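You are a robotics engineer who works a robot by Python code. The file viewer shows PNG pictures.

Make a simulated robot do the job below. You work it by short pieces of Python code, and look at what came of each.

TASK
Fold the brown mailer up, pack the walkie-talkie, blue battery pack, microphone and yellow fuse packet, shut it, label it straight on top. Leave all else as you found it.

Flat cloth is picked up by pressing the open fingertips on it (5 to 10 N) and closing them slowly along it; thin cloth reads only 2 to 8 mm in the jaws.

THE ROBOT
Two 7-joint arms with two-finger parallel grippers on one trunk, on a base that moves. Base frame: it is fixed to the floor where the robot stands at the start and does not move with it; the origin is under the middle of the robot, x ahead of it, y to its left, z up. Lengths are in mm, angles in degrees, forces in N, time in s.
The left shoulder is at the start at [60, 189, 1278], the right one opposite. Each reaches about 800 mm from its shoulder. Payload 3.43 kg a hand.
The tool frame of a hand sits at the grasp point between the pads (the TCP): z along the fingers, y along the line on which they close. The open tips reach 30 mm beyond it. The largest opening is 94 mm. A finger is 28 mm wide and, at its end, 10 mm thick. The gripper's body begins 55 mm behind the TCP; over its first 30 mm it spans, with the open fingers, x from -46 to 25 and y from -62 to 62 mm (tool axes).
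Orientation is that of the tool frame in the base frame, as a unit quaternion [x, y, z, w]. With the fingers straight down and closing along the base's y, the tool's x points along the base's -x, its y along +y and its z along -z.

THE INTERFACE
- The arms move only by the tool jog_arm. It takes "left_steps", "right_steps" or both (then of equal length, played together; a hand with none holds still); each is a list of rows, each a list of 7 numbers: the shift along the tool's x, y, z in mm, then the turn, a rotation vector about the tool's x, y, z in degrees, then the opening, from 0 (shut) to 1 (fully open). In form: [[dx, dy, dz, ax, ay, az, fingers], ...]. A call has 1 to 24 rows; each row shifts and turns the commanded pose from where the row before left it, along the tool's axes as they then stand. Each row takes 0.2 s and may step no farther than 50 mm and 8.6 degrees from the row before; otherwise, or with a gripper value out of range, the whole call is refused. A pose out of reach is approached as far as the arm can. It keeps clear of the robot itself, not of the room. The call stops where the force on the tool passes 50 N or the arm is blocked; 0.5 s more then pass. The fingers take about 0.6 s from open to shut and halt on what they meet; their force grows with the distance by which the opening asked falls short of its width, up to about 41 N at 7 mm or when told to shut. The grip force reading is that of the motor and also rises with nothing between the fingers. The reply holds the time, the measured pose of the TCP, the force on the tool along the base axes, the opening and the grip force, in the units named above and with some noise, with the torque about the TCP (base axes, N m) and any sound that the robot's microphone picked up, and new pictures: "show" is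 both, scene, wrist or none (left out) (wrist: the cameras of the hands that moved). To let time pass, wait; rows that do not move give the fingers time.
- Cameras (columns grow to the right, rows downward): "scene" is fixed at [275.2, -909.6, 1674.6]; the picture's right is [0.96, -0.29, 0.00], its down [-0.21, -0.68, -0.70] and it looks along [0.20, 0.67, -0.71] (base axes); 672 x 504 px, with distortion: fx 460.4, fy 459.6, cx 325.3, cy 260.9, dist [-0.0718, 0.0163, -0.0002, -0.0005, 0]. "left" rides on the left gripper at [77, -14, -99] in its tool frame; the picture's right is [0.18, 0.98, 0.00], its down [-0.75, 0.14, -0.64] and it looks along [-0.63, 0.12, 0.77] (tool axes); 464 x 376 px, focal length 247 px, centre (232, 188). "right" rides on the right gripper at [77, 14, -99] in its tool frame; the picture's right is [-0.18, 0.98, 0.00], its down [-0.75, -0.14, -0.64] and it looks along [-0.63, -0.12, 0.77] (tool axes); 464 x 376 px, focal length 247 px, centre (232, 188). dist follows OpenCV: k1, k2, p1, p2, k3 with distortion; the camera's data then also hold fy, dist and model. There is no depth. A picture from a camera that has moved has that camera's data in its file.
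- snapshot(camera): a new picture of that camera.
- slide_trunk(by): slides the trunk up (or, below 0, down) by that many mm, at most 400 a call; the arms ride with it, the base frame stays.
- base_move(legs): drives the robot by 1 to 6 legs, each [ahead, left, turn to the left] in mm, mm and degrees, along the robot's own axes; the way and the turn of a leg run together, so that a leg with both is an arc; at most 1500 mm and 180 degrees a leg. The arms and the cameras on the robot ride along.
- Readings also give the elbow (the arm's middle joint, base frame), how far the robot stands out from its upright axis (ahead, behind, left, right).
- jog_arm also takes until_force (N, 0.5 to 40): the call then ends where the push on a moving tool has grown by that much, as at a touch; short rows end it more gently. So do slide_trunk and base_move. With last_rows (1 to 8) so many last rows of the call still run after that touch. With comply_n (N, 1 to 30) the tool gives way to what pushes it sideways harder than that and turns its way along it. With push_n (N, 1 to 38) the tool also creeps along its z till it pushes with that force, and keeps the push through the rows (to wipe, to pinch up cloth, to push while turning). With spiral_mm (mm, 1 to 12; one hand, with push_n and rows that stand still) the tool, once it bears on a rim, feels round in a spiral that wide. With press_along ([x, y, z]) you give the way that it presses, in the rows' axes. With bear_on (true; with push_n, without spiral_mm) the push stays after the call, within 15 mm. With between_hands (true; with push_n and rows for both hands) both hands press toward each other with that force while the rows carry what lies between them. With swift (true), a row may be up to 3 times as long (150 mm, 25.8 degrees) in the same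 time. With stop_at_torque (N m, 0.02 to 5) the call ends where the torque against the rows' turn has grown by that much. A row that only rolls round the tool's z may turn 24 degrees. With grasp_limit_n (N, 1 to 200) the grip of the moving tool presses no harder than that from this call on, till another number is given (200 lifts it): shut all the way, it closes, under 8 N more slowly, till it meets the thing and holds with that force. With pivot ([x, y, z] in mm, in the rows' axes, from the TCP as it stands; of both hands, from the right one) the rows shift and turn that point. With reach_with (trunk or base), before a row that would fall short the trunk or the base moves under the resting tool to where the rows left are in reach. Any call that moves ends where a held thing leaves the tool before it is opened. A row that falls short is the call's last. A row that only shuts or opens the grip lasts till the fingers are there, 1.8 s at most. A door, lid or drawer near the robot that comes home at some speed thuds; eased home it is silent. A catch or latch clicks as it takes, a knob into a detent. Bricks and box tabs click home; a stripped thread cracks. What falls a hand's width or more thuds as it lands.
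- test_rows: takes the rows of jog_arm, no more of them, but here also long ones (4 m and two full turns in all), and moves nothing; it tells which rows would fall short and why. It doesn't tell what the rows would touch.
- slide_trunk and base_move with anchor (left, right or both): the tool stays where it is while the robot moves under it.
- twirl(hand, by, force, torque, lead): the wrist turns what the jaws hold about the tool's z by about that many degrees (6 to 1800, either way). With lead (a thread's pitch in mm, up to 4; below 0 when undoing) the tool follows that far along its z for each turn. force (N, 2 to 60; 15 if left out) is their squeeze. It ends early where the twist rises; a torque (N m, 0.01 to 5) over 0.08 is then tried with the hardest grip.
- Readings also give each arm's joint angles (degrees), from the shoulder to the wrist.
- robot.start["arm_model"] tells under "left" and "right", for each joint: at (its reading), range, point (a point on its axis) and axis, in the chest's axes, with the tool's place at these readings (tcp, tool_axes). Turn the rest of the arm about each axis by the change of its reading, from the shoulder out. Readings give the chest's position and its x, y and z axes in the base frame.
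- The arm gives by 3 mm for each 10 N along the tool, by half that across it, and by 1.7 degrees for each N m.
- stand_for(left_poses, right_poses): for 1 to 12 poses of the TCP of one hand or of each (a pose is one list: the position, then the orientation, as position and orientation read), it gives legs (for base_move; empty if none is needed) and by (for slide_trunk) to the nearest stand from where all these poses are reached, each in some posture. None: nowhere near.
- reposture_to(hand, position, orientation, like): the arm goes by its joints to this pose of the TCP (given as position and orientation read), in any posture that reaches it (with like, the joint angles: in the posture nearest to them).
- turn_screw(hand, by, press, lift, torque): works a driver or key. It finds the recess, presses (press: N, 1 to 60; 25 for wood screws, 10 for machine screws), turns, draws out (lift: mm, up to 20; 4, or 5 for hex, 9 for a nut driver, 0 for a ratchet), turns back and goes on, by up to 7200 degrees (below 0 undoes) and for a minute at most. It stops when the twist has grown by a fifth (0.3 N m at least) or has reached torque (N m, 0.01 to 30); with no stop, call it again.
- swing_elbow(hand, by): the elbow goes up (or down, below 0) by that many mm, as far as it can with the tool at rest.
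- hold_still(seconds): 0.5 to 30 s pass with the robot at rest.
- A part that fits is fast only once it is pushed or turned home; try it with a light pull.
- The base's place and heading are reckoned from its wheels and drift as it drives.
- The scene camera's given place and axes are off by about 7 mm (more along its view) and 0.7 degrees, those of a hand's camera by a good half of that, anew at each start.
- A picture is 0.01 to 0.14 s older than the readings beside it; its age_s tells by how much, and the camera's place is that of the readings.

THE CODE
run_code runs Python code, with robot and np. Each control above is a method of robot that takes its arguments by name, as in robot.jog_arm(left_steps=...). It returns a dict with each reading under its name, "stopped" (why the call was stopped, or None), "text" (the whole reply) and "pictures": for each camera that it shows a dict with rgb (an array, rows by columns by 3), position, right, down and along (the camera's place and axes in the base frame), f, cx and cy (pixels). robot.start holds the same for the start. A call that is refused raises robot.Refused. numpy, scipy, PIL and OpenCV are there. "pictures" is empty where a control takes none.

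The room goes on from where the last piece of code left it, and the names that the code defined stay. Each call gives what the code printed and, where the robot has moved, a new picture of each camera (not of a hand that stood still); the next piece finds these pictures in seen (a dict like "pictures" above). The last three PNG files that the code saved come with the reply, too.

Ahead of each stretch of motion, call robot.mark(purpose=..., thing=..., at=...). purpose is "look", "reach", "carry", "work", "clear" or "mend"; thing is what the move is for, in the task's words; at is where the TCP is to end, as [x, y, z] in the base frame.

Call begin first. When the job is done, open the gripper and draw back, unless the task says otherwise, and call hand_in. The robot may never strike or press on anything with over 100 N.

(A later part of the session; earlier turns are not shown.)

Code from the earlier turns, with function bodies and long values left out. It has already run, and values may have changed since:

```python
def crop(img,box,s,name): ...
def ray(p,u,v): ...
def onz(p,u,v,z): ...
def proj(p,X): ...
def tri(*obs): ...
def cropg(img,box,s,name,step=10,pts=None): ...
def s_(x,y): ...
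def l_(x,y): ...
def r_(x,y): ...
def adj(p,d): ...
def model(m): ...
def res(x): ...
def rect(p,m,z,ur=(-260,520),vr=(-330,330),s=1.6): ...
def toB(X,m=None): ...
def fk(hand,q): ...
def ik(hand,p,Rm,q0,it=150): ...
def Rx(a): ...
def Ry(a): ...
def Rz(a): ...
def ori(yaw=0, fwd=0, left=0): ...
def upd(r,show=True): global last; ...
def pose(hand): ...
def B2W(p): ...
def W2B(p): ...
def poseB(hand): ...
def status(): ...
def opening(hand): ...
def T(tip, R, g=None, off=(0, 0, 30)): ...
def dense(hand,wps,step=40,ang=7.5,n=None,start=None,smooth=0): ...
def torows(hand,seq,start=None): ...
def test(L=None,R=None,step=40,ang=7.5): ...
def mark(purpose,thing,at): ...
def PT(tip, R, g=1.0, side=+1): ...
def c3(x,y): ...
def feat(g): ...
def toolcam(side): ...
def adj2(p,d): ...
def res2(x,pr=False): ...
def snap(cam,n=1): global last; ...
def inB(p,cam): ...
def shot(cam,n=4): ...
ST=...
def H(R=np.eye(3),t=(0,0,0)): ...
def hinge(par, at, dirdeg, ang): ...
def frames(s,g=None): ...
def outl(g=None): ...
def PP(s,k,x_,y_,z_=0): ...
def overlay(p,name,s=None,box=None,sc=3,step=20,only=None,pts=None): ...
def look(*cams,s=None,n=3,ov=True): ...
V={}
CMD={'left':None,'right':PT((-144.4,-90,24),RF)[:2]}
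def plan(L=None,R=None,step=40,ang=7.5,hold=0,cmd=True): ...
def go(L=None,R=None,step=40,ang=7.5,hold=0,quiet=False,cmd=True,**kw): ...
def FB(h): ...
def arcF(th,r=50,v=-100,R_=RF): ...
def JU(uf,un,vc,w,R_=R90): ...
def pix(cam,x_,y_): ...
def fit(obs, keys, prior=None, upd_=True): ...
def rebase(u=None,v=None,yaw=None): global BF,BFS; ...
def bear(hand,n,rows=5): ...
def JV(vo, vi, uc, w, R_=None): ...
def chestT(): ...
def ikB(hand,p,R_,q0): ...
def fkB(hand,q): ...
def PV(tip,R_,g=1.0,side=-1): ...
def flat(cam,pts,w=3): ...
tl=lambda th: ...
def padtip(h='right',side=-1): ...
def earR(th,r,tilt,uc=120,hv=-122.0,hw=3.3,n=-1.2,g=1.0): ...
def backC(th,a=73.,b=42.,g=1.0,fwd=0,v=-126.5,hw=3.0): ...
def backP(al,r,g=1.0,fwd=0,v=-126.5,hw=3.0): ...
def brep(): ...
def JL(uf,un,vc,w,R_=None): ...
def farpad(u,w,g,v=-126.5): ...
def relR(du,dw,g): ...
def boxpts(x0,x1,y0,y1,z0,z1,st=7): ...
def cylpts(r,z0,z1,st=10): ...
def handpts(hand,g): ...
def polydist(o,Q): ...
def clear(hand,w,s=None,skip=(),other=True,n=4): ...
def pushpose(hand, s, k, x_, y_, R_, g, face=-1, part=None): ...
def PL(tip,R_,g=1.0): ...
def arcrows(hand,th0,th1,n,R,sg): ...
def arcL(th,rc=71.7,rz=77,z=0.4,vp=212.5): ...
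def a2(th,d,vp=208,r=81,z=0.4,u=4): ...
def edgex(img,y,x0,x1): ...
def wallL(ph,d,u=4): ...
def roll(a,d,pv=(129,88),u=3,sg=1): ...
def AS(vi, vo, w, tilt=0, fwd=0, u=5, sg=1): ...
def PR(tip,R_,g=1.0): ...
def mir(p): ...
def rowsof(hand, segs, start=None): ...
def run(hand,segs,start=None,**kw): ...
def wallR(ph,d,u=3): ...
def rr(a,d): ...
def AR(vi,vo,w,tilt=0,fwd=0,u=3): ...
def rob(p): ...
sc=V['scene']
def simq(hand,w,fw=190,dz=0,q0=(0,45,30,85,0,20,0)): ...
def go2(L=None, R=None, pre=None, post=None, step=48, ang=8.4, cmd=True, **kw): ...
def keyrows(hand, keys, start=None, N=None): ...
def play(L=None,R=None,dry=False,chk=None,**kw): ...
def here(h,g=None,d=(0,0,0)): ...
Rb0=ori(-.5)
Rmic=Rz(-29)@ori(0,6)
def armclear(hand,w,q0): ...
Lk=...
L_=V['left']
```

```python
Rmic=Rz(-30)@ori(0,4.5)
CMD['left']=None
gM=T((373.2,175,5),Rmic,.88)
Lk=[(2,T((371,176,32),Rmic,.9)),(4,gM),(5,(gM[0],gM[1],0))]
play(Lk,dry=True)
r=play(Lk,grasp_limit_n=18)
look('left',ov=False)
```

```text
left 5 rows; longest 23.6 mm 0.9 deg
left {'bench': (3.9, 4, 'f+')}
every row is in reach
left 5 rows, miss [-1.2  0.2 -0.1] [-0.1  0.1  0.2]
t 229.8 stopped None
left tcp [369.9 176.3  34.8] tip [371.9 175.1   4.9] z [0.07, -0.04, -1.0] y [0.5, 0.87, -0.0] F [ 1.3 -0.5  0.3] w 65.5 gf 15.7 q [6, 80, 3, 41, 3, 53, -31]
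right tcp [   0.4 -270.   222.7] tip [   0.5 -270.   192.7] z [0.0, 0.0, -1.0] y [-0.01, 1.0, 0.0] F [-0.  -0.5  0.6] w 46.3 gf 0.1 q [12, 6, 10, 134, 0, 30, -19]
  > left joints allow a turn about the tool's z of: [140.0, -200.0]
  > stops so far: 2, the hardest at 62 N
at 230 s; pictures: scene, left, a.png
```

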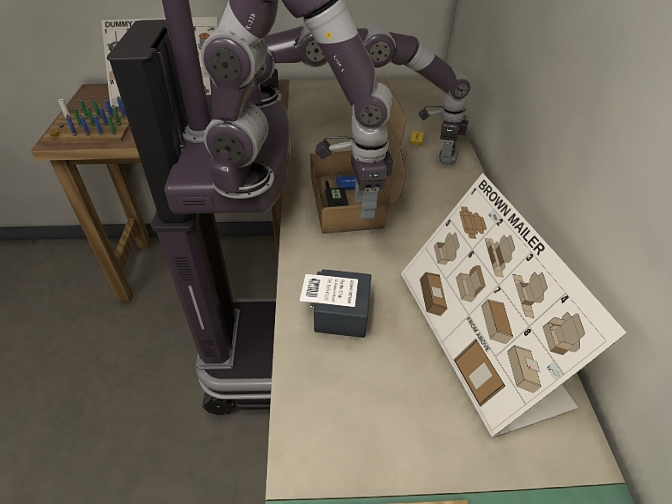

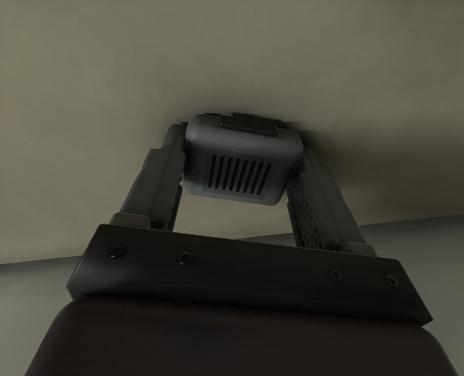

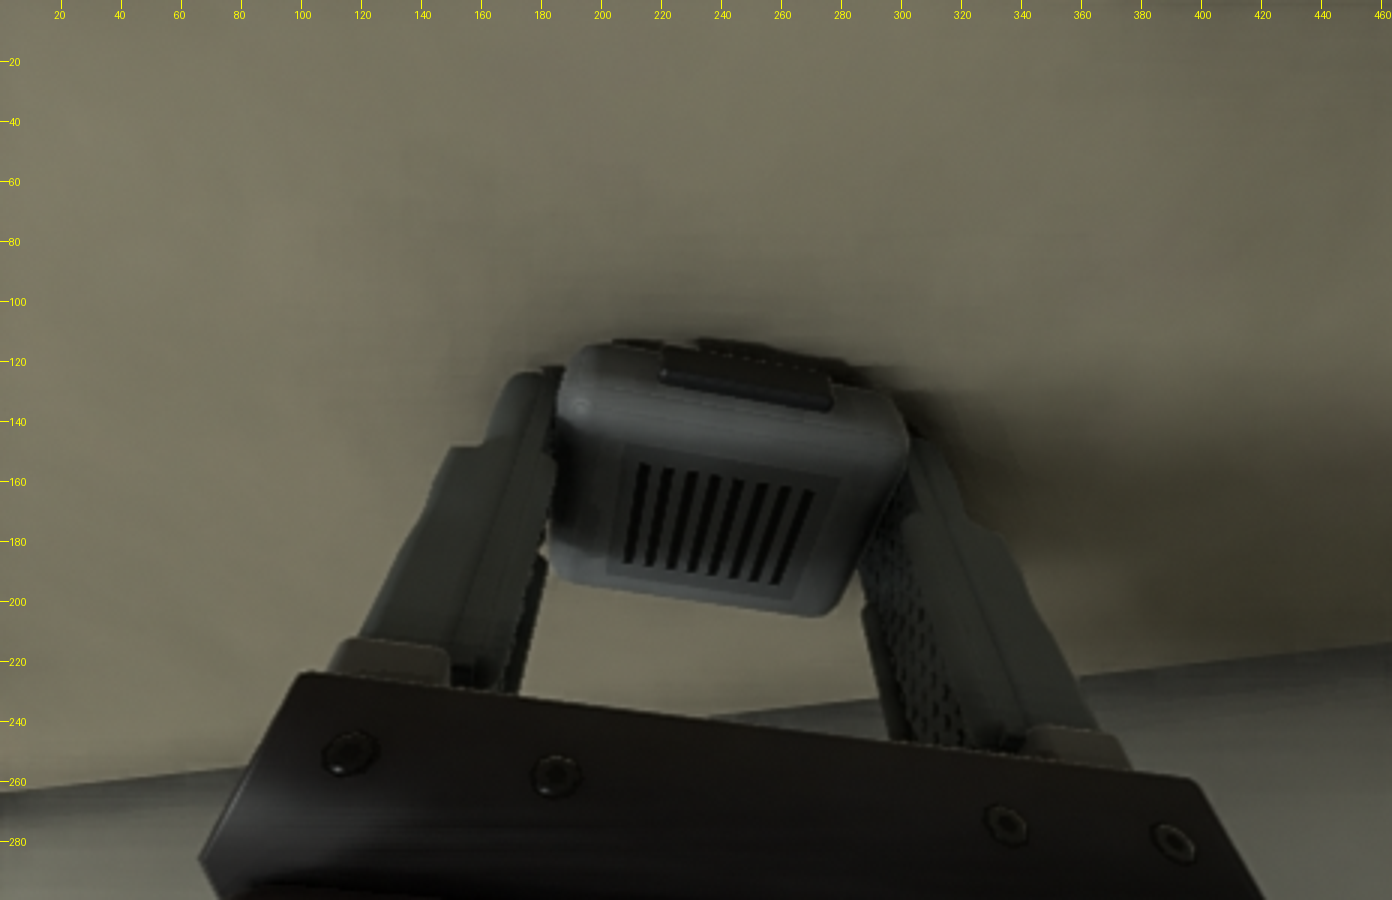

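```python
Lk=[(2,T((366,179,45),Rmic,0)),(4,T((318,222,90),Rz(-24)@ori(0,4),0)),(8,T((165,283,120),ori(-8,1),0)),(11,T((58,250,122),ori(-2),0)),(16,T((41,45,116),Rb0,0)),(18,T((42,-3,92),Rb0,0)),(21,T((42,-6,22),Rb0,0)),(23,T((42,-6,8),Rb0,0))]
sq=play(Lk,dry=True,chk={'left':.76})
```

```text
left 23 rows; longest 49.8 mm 4.1 deg
left {'base': (5.0, 23, 'f+'), 'lid': (7.1, 23, 'body'), 'dL': (16.3, 10, 'body'), 'bench': (23.3, 1, 'f+'), 'tk': (24.7, 20, 'wrist')}
every row is in reach
at 230 s; pictures: scene
```

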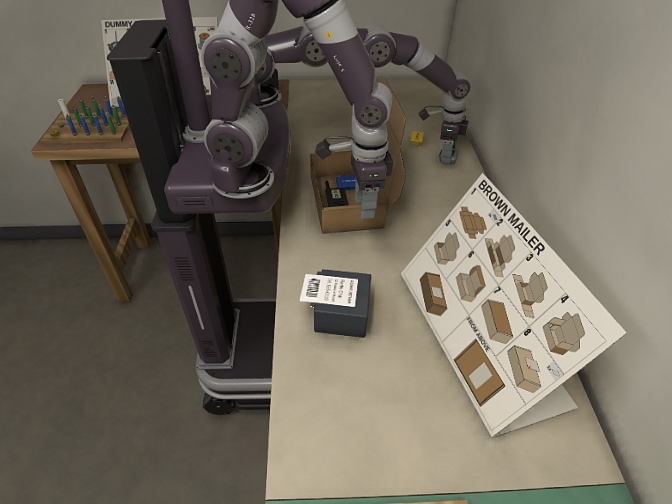

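```python
Lk=[(2,T((366,179,45),Rmic,0)),(4,T((320,224,90),Rz(-24)@ori(0,4),0)),(8,T((170,292,120),ori(-8,1),0)),(11,T((55,272,122),ori(-2),0)),(12,T((40,238,122),ori(-1),0)),(17,T((40,40,116),Rb0,0)),(19,T((42,-4,90),Rb0,0)),(22,T((42,-6,22),Rb0,0)),(24,T((42,-6,8),Rb0,0))]
sq=play(Lk,dry=True,chk={'left':.76})
mark('carry','microphone',Lk[-1][1][0])
r=play(Lk)
look('left','scene')
```

```text
left 24 rows; longest 44.4 mm 4.1 deg
left {'base': (5.0, 24, 'f+'), 'lid': (7.1, 24, 'body'), 'bench': (23.3, 1, 'f+'), 'dL': (23.7, 15, 'body'), 'tk': (24.6, 21, 'wrist'), 'pL': (36.9, 16, 'f+')}
every row is in reach
left 24 rows, miss [ 0.2 -2.2  1.6] [0.2 0.1 0.3]
t 235.0 stopped None
left tcp [42.2 -8.2 39.6] tip [42.1 -8.1  9.6] z [-0.0, 0.0, -1.0] y [0.0, 1.0, 0.0] F [-1.1  0.1  0.1] w 65.5 gf 15.7 q [-32, 31, 37, 104, 0, 9, 38]
right tcp [  -0.1 -273.   222.2] tip [  -0.  -273.   192.2] z [0.0, 0.0, -1.0] y [-0.01, 1.0, 0.0] F [ 0.4  0.7 -1. ] w 46.3 gf 0.1 q [12, 6, 10, 134, 0, 30, -19]
  > left joints allow a turn about the tool's z of: [210.0, -130.0]
  > stops so far: 2, the hardest at 62 N
at 235 s; pictures: scene, left, a.png, b.png
```

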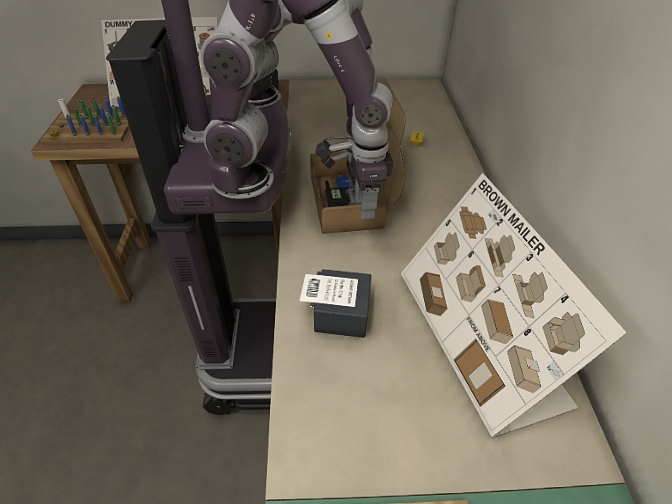

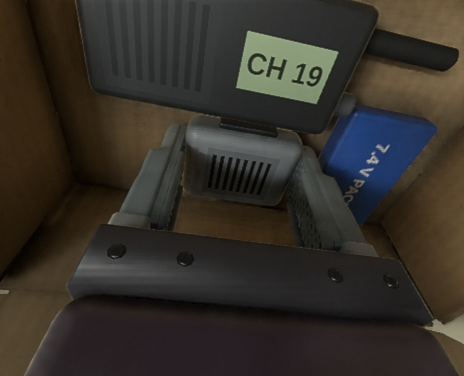

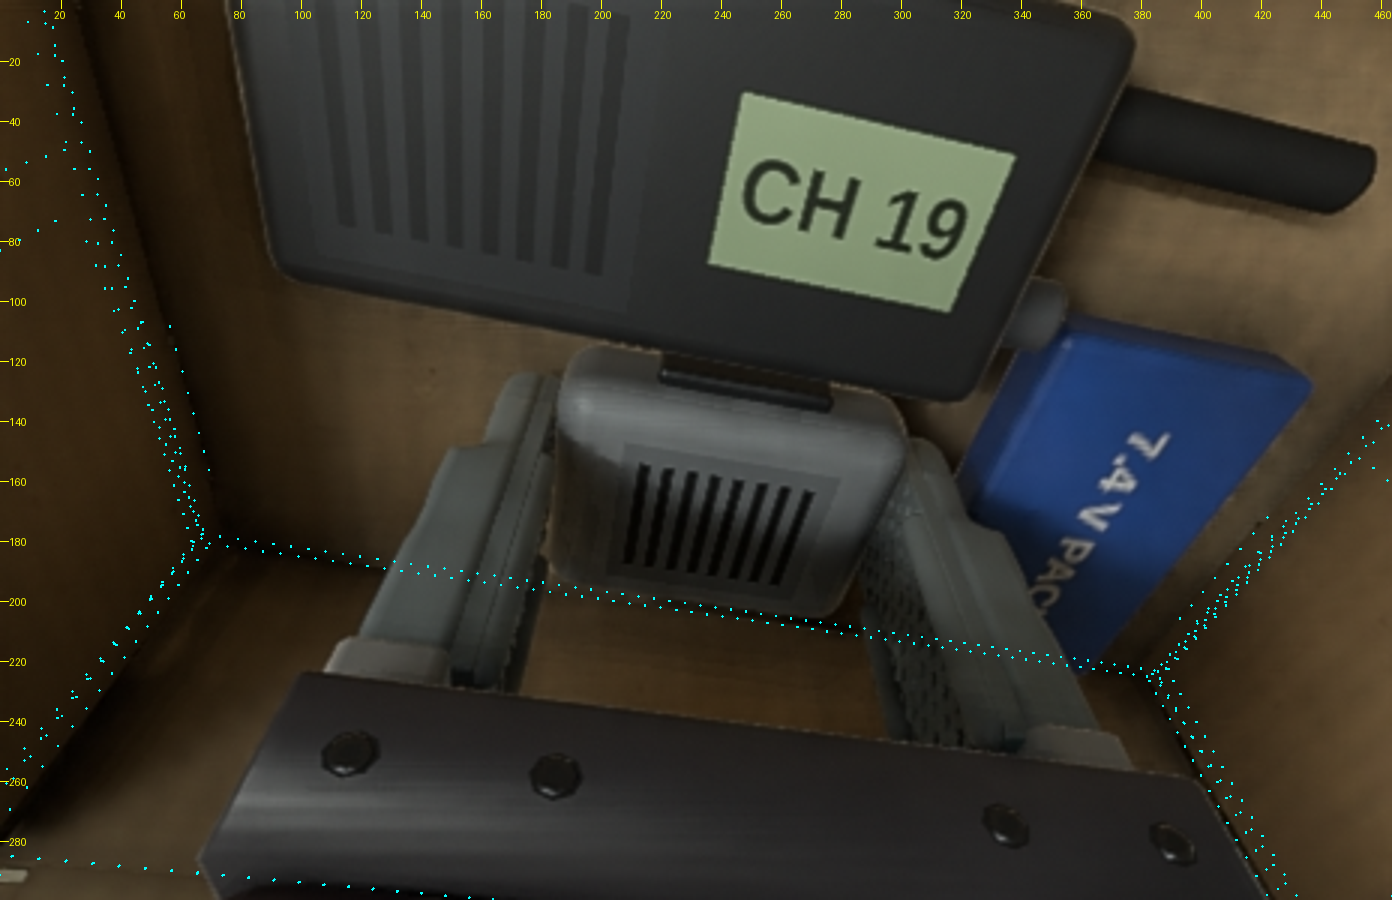

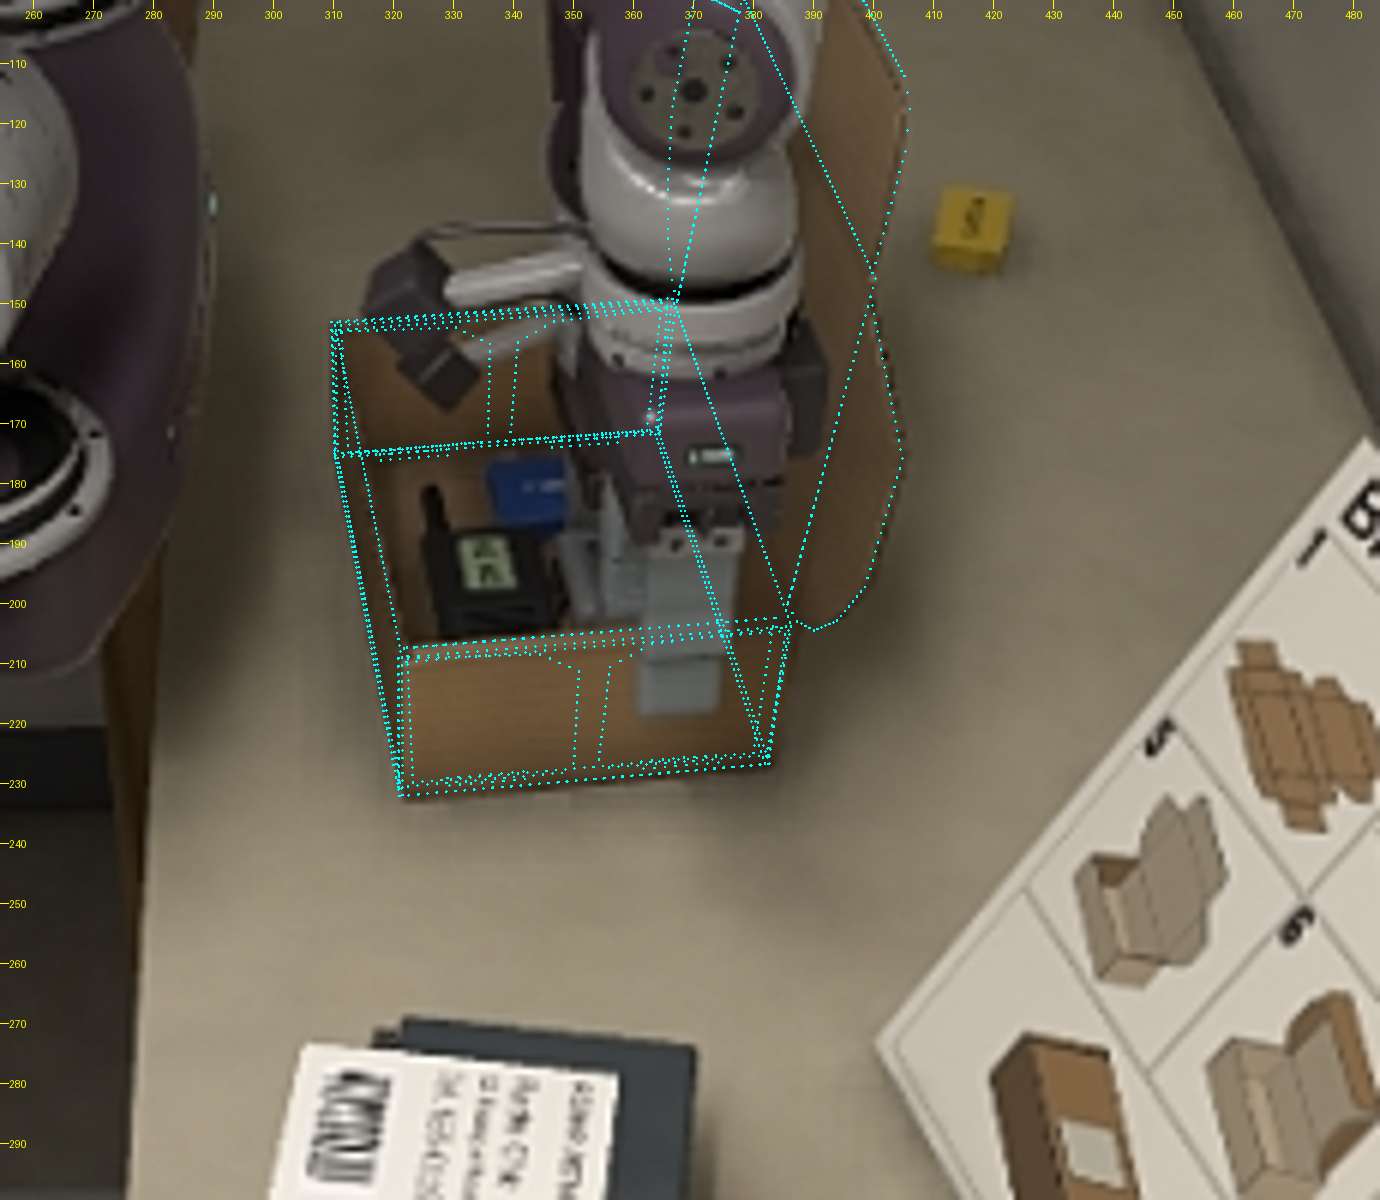

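```python
CMD['left']=None
Rfu=ori(68.5)
Lk=[(1,T((42,-5.5,7.3),Rb0,0)),(2,T((42,-5.5,7.3),Rb0,.765)),(3,T((42,-5.5,20),Rb0,.765)),(6,T((38,5,108),Rb0,.765)),(12,T((38,240,122),ori(4),.7)),(13,T((55,275,122),ori(10),.7)),(16,T((170,297,118),ori(34),.65)),(21,T((302,290,68),Rfu,.62))]
sq=play(Lk,dry=True)
mark('reach','yellow fuse packet',T((304,290,4),Rfu)[0])
r=play(Lk)
look('left','scene',ov=False)
```

```text
left 21 rows; longest 49.7 mm 8.0 deg
left {'base': (4.3, 1, 'f+'), 'lid': (7.0, 1, 'body'), 'dL': (25.4, 10, 'body'), 'tk': (26.7, 4, 'wrist'), 'bench': (68.0, 21, 'f+')}
every row is in reach
left 21 rows, miss [ 3.2  1.5 -1.4] [-0.2  0.3 -0.1]
t 240.3 stopped None
left tcp [305.2 291.5  96.6] tip [305.1 291.4  66.6] z [-0.0, -0.0, -1.0] y [-0.93, 0.37, 0.0] F [0.1 0.2 0. ] w 58.2 gf 0.1 q [18, 57, 12, 61, 0, 50, 57]
right tcp [  -0.4 -270.9  223.7] tip [  -0.2 -270.8  193.7] z [0.0, 0.0, -1.0] y [-0.01, 1.0, 0.0] F [-0.5  0.5  0.2] w 46.3 gf 0.1 q [12, 6, 10, 134, 0, 30, -19]
  > left joints allow a turn about the tool's z of: [230.0, -110.0]
  > stops so far: 2, the hardest at 62 N
at 240 s; pictures: scene, left, a.png, b.png
```

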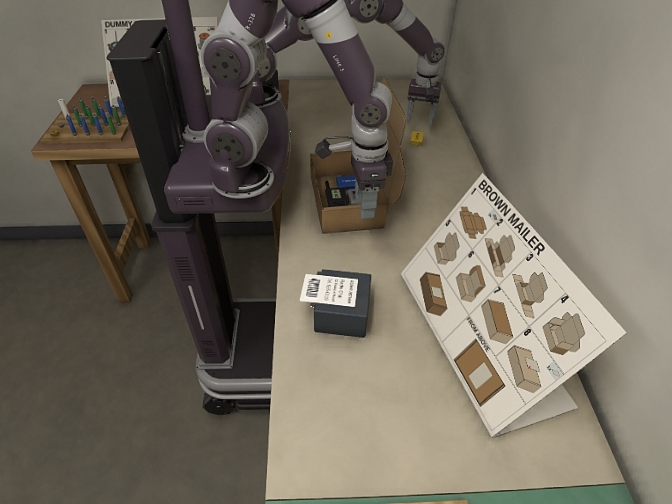

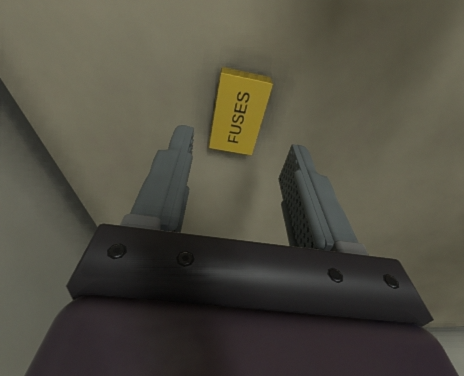

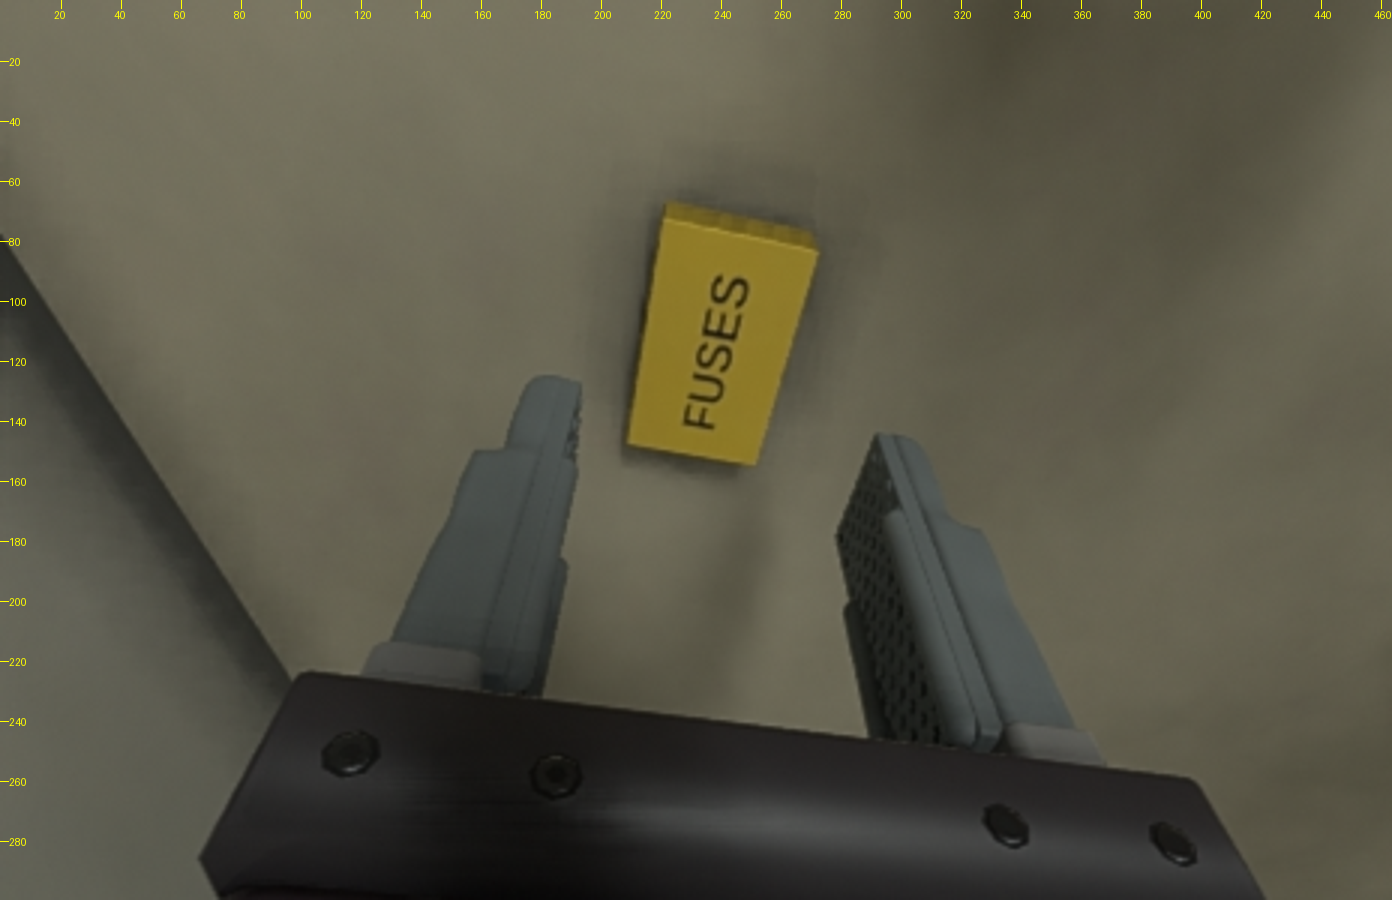

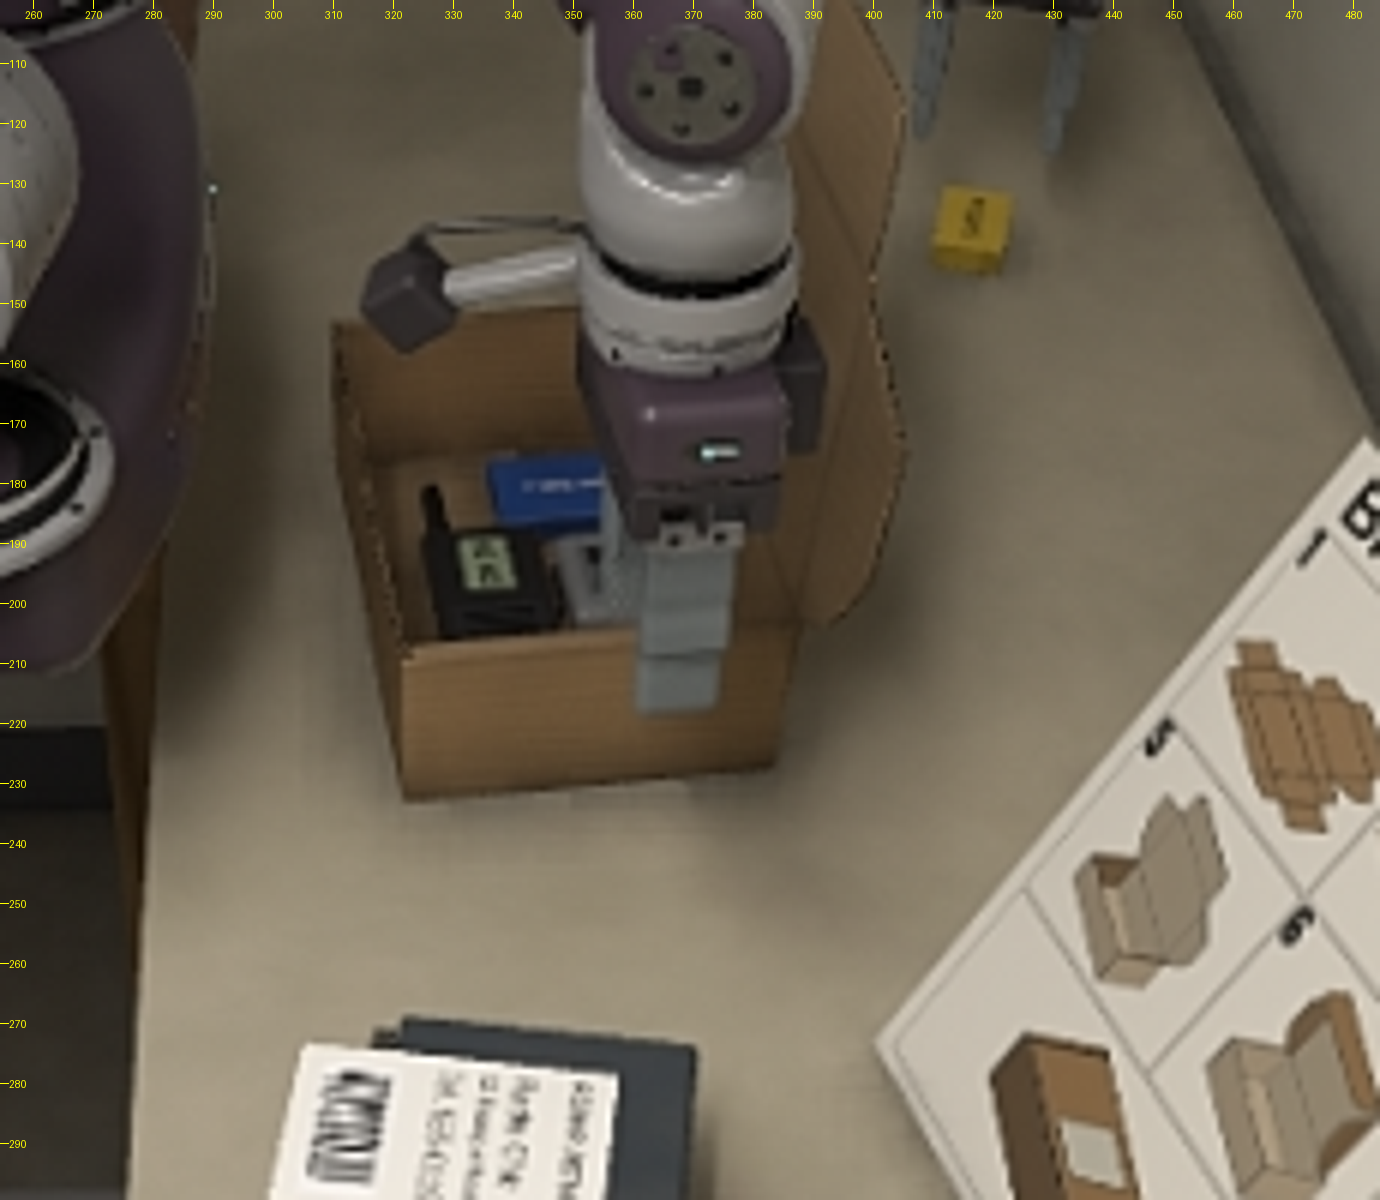

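```python
L_=V['left']
fq=np.array([onz(L_,*pix('left',*p),15) for p in ((663,216),(820,251),(756,466),(626,443))])
c=fq.mean(0);ax=(fq[3]-fq[0]+fq[2]-fq[1])/2;print(np.round(fq,1).tolist(),c,np.linalg.norm(ax),np.linalg.norm(fq[1]-fq[0]+fq[2]-fq[3])/2,np.degrees(np.arctan2(ax[1],ax[0])))
print(tri((L_,*pix('left',820,251)),(sc,410,140)),tri((L_,*pix('left',663,216)),(sc,421.5,141.5)))
ax/=np.linalg.norm(ax);Rfu=ori(np.degrees(np.arctan2(ax[1],ax[0])))
gF=T(np.r_[(c-9*ax)[:2],4.5],Rfu,.58);CMD['left']=None
Lk=[(2,(gF[0]+[0,0,24],Rfu,.6)),(4,gF),(5,(gF[0],Rfu,0))]
r=play(Lk,grasp_limit_n=12)
look('left',ov=False)
```

```text
[[310.6, 254.2, 15.0], [275.7, 268.9, 15.0], [299.0, 325.5, 15.0], [334.0, 310.9, 15.0]] [304.8 289.9  15. ] 61.27750171029631 37.88309738038454 67.60886363200053
(array([275.4, 270. ,  11.5]), [0.02332339899522448, 0.02332339899509612]) (array([310.5, 255.1,  12.2]), [0.4197343206289619, 0.41973432062906785])
left 5 rows, miss [-1.1 -1.8  1.4] [ 0.  -0.4 -0.1]
t 242.9 stopped None
left tcp [300.3 279.8  35.9] tip [300.6 279.8   5.9] z [0.01, 0.0, -1.0] y [-0.92, 0.38, -0.01] F [0.5 2.  3.1] w 37.3 gf 10.6 q [17, 62, 15, 60, 0, 42, 57]
right tcp [  -0.7 -270.7  223.8] tip [  -0.6 -270.7  193.8] z [0.0, 0.0, -1.0] y [-0.01, 1.0, 0.0] F [-0.3  0.5 -0.9] w 46.3 gf 0.1 q [12, 6, 10, 134, 0, 30, -19]
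  > left joints allow a turn about the tool's z of: [230.0, -110.0]
  > stops so far: 2, the hardest at 62 N
at 243 s; pictures: scene, left, a.png
```

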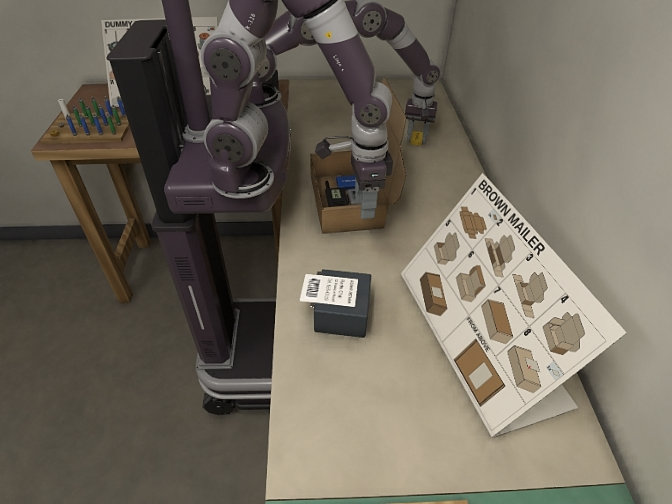

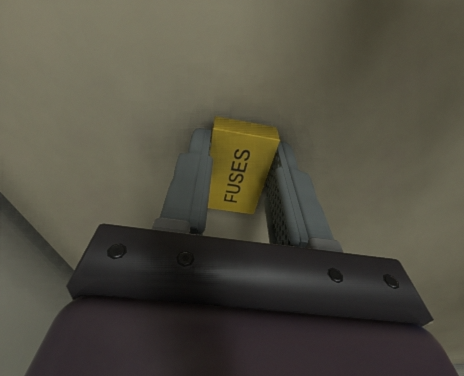

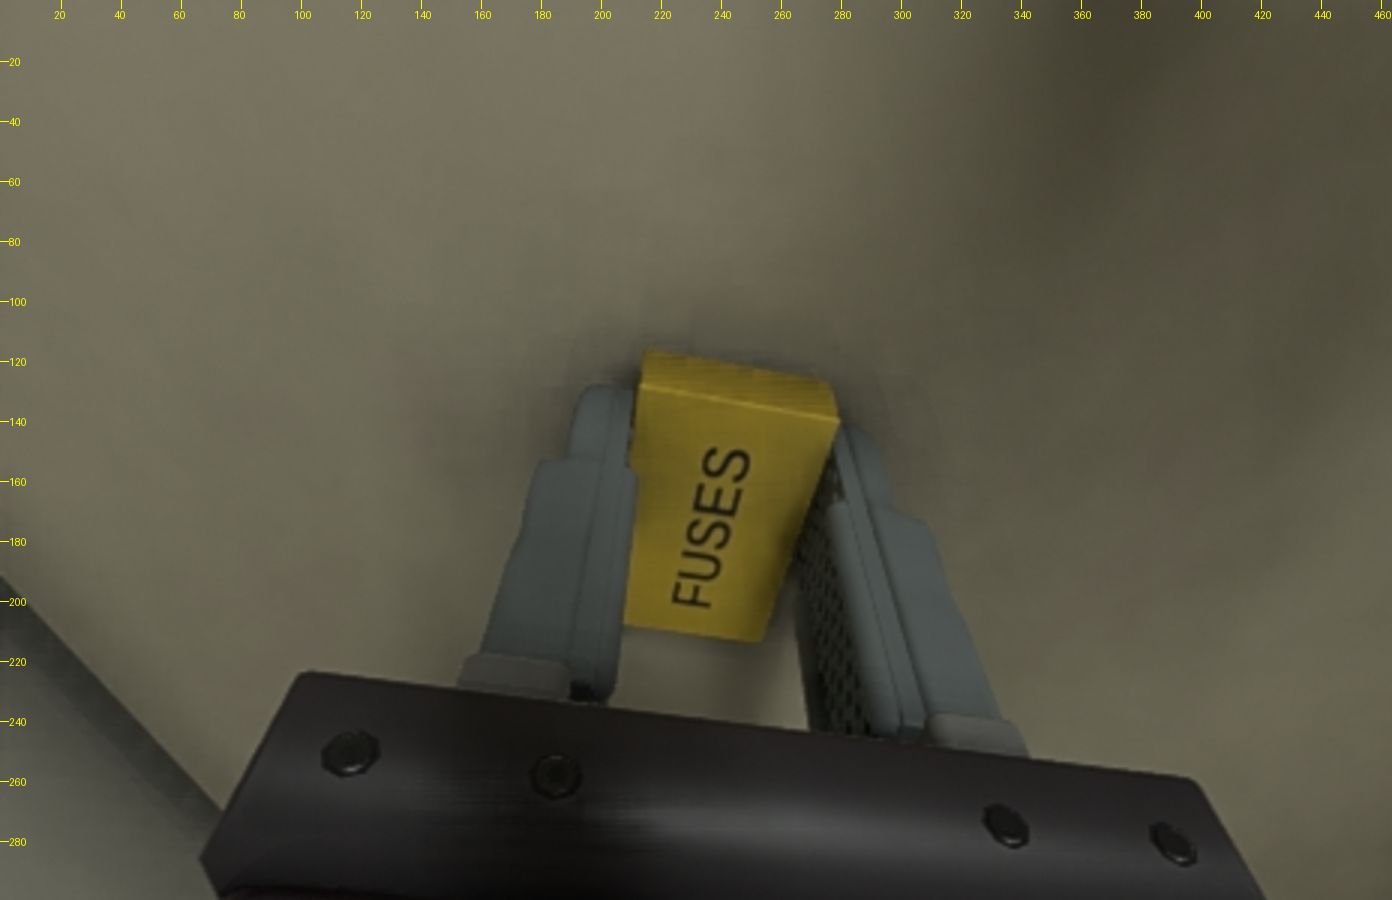

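```python
CMD['left']=None
Lk=[(2,T((296,281,45),ori(60),0)),(6,T((175,298,112),ori(35),0)),(9,T((55,275,122),ori(14),0)),(10,T((39,238,122),ori(8),0)),(17,T((38,-35,116),Rb0,0)),(19,T((41,-73,90),Rb0,0)),(22,T((41,-74.5,22),Rb0,0)),(24,T((41,-74.5,7.3),Rb0,0))]
sq=play(Lk,dry=True,chk={'left':.46})
mark('carry','yellow fuse packet',Lk[-1][1][0])
r=play(Lk)
look('left','scene')
```

```text
left 24 rows; longest 46.2 mm 7.0 deg
left {'base': (4.3, 24, 'f+'), 'iR': (5.9, 22, 'f-'), 'pR': (7.3, 23, 'f-'), 'lid': (8.0, 23, 'body'), 'dL': (24.4, 11, 'body'), 'bench': (25.9, 1, 'f+')}
every row is in reach
left 24 rows, miss [ 1.3 -1.1  3. ] [-0.   0.1  0.2]
t 248.1 stopped None
left tcp [ 42.3 -75.6  40.3] tip [ 42.3 -75.6  10.3] z [-0.0, -0.0, -1.0] y [0.01, 1.0, -0.0] F [ 1.3  3.  10.8] w 37.3 gf 10.4 q [-40, 36, 33, 95, 0, 16, 46]
right tcp [  -2.1 -270.2  222.2] tip [  -2.  -270.2  192.2] z [0.0, 0.0, -1.0] y [-0.01, 1.0, 0.0] F [0.1 1.1 0.6] w 46.3 gf 0.0 q [12, 6, 11, 133, 0, 30, -19]
  > left joints allow a turn about the tool's z of: [210.0, -120.0]
  > stops so far: 2, the hardest at 62 N
at 248 s; pictures: scene, left, a.png, b.png
```

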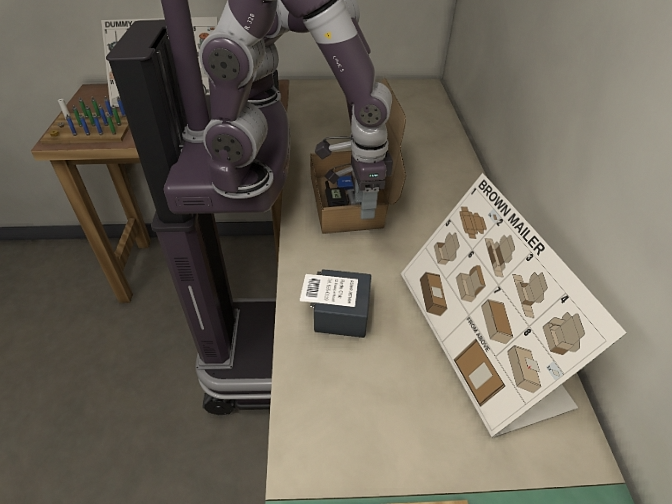

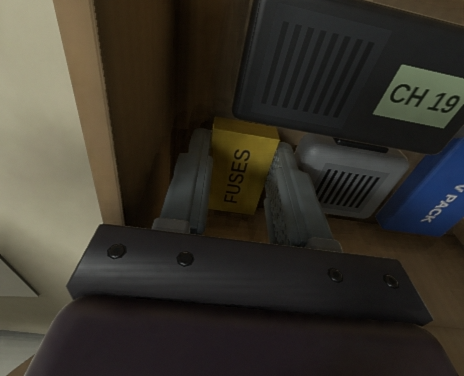

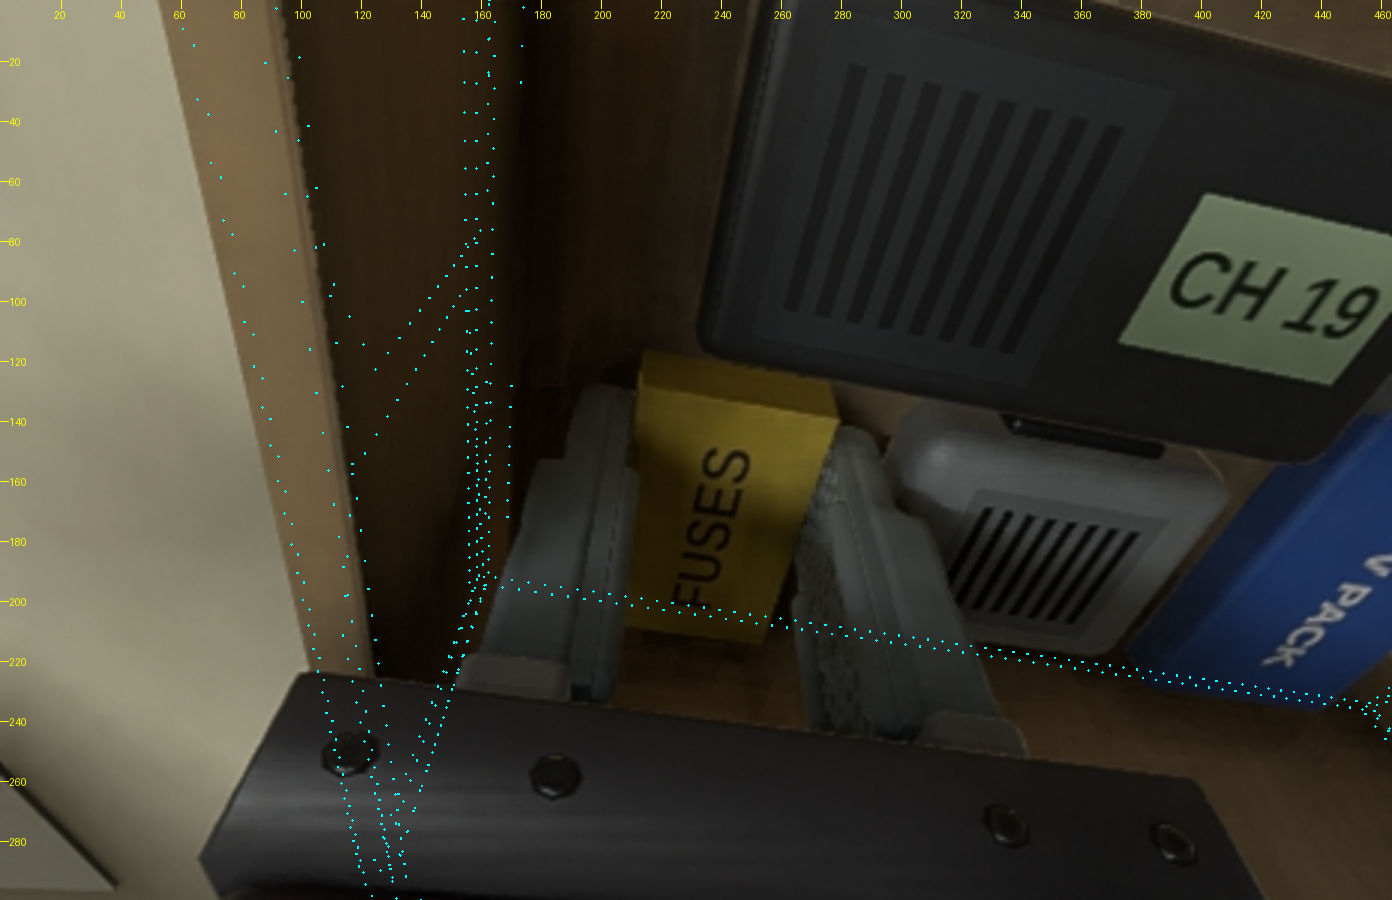

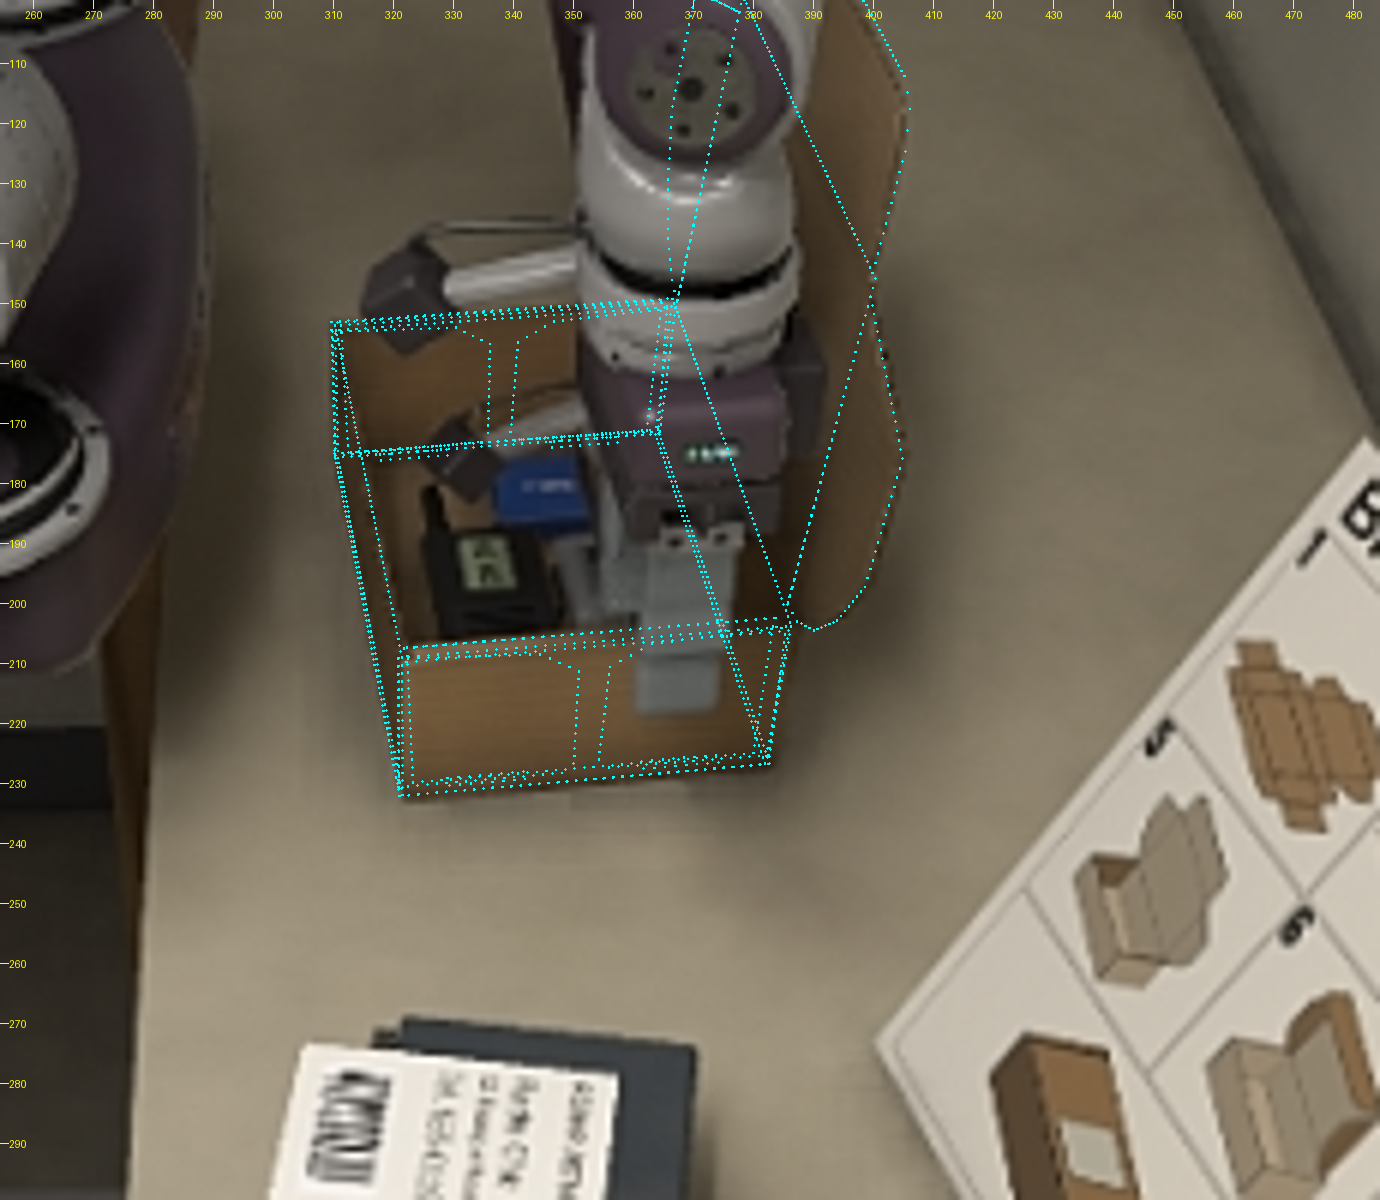

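```python
def dustpose(S,s,g=0,xc=55,q=96,back=0):
    F=frames(s)['d'+S];sg=-1 if S=='L' else 1
    ex=F[:3,0];up=sg*F[:3,1];R_=np.c_[ex,np.cross(-up,ex),-up]
    return T(F[:3,3]+xc*ex+(q+back)*up,R_,g)
def lidstate(th,ph,b=None,**k):
    b=b if b is not None else float(np.interp(th,[-7,5],[87.5,90]))
    return dict(ST,b=b,lid=th+90-b,dL=ph,dR=ph,**k)
path=[(-7,0),(-7,25),(-7,50),(-7,75),(-7,97),(3,97),(12,97),(20,97),(28,97),(36,97),(45,97)]
for S in 'LR':
    for th,ph in (path[0],path[4],path[-1]):
        w=dustpose(S,lidstate(th,ph));print(S,th,ph,'tip',w[0]+30*w[1][:,2],'z',np.round(w[1][:,2],2),'x',np.round(w[1][:,0],2),'wrist',w[0]-205*w[1][:,2])
def standtest(fw,dz,seqs):
    d=Rz(-6.3)@np.array([fw,0,dz]);kw={}
    for h,sq_ in seqs.items():
        p,R_=poseB(h);kw[h+'_steps']=torows(h,[(w[0]-d,w[1],.3) for w in sq_],(p,R_))
    return robot.test_rows(**kw)['text']
seqs={h:[(dustpose(S,lidstate(-7,0))[0]+[-60,0,30],ori(-45 if S=='L' else 45),0)]+[dustpose(S,lidstate(*a)) for a in path] for h,S in (('left','L'),('right','R'))}
for fw,dz in ((-60,100),(-100,100),(-100,200),(-140,100),(-140,200),(-170,200)):
    print(fw,dz,standtest(fw,dz,seqs)[:700])
```

```text
L -7 0 tip [108.7 172.6 175.7] z [-0.1  0.  -1. ] x [0. 1. 0.] wrist [137.3 172.4 409. ]
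L -7 97 tip [ 53.9 111.4 182.4] z [-0.1  0.  -1. ] x [-1.  -0.1  0.1] wrist [ 82.6 111.2 415.6]
L 45 97 tip [-13.5 112.  109.8] z [ 0.7 -0.  -0.7] x [-0.7 -0.1 -0.7] wrist [-179.7  113.5  276. ]
R -7 0 tip [ 105.6 -173.3  175.7] z [-0.1  0.  -1. ] x [-0. -1.  0.] wrist [ 134.3 -173.6  409. ]
R -7 97 tip [  52.  -111.2  182.4] z [-0.1  0.  -1. ] x [-1.   0.1  0.1] wrist [  80.6 -111.4  415.6]
R 45 97 tip [ -15.5 -110.6  109.8] z [ 0.7 -0.  -0.7] x [-0.7  0.1 -0.7] wrist [-181.6 -109.1  276. ]
-60 100 left hand would fall short: row 9, 10, 11, 12 (row 9: joint 2 at its end (1 is at the shoulder); short by 8.0 mm and 4.0 degrees; the last pose is in reach with the trunk moved by 150.0 mm; with reach_with the robot looks for a place from which the rows are in reach)
right hand would fall short: row 10, 11, 12 (row 10: joint 2 at its end (1 is at the shoulder); short by 17.0 mm and 8.0 degrees; the last pose is in reach with the trunk moved by 100.0 mm; with reach_with the robot looks for a place from which the rows are in reach)
-100 100 left hand would fall short: row 10, 11, 12 (row 10: joint 2 at its end (1 is at the shoulder); short by 16.0 mm and 7.0 degrees; the last pose is in reach with the trunk moved by 50.0 mm; with reach_with the robot looks for a place from which the rows are in reach)
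right hand would fall short: row 10, 11, 12 (row 10: joint 3 at its end (1 is at the shoulder); short by 8.0 mm and 4.0 degrees; the last pose is in reach with the trunk moved by -400.0 mm; with reach_with the robot looks for a place from which the rows are in reach)
-100 200 left hand would fall short: row 9, 10, 11, 12 (row 9: joint 3 at its end (1 is at the shoulder); short by 14.0 mm and 6.0 degrees; another posture of the arm reaches the last pose; with reach_with the robot looks for a place from which the rows are in reach)
right hand would fall short: row 9, 10, 11, 12 (row 9: joint 3 at its end (1 is at the shoulder); short by 6.0 mm and 3.0 degrees; the last pose is in reach with the trunk moved by -500.0 mm; with reach_with the robot looks for a place from which the rows are in reach)
-140 100 left hand would fall short: row 10, 11, 12 (row 10: joint 3 at its end (1 is at the shoulder); short by 7.0 mm and 3.0 degrees; another posture of the arm reaches the last pose; with reach_with the robot looks for a place from which the rows are in reach)
right hand would fall short: row 10, 12 (row 10: joint 3 at its end (1 is at the shoulder); short by 3.0 mm and 1.0 degrees; the last pose is in reach with the trunk moved by -400.0 mm; with reach_with the robot looks for a place from which the rows are in reach)
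-140 200 left hand would fall short: row 9, 10, 11, 12 (row 9: joint 3 at its end (1 is at the shoulder); short by 6.0 mm and 3.0 degrees; another posture of the arm reaches the last pose; with reach_with the robot looks for a place from which the rows are in reach)
right hand would fall short: row 10, 11, 12 (row 10: joint 3 at its end (1 is at the shoulder); short by 16.0 mm and 7.0 degrees; the last pose is in reach with the trunk moved by -500.0 mm; with reach_with the robot looks for a place from which the rows are in reach)
-170 200 left hand would fall short: row 10, 11, 12 (row 10: joint 3 at its end (1 is at the shoulder); short by 16.0 mm and 7.0 degrees; another posture of the arm reaches the last pose; with reach_with the robot looks for a place from which the rows are in reach)
right hand would fall short: row 2, 10, 11, 12 (row 2: joint 6 at its end (1 is at the shoulder); short by 5.0 mm and 3.0 degrees; the last pose is in reach with the trunk moved by -450.0 mm; with reach_with the robot looks for a place from which the rows are in reach)
at 248 s; pictures: scene
```

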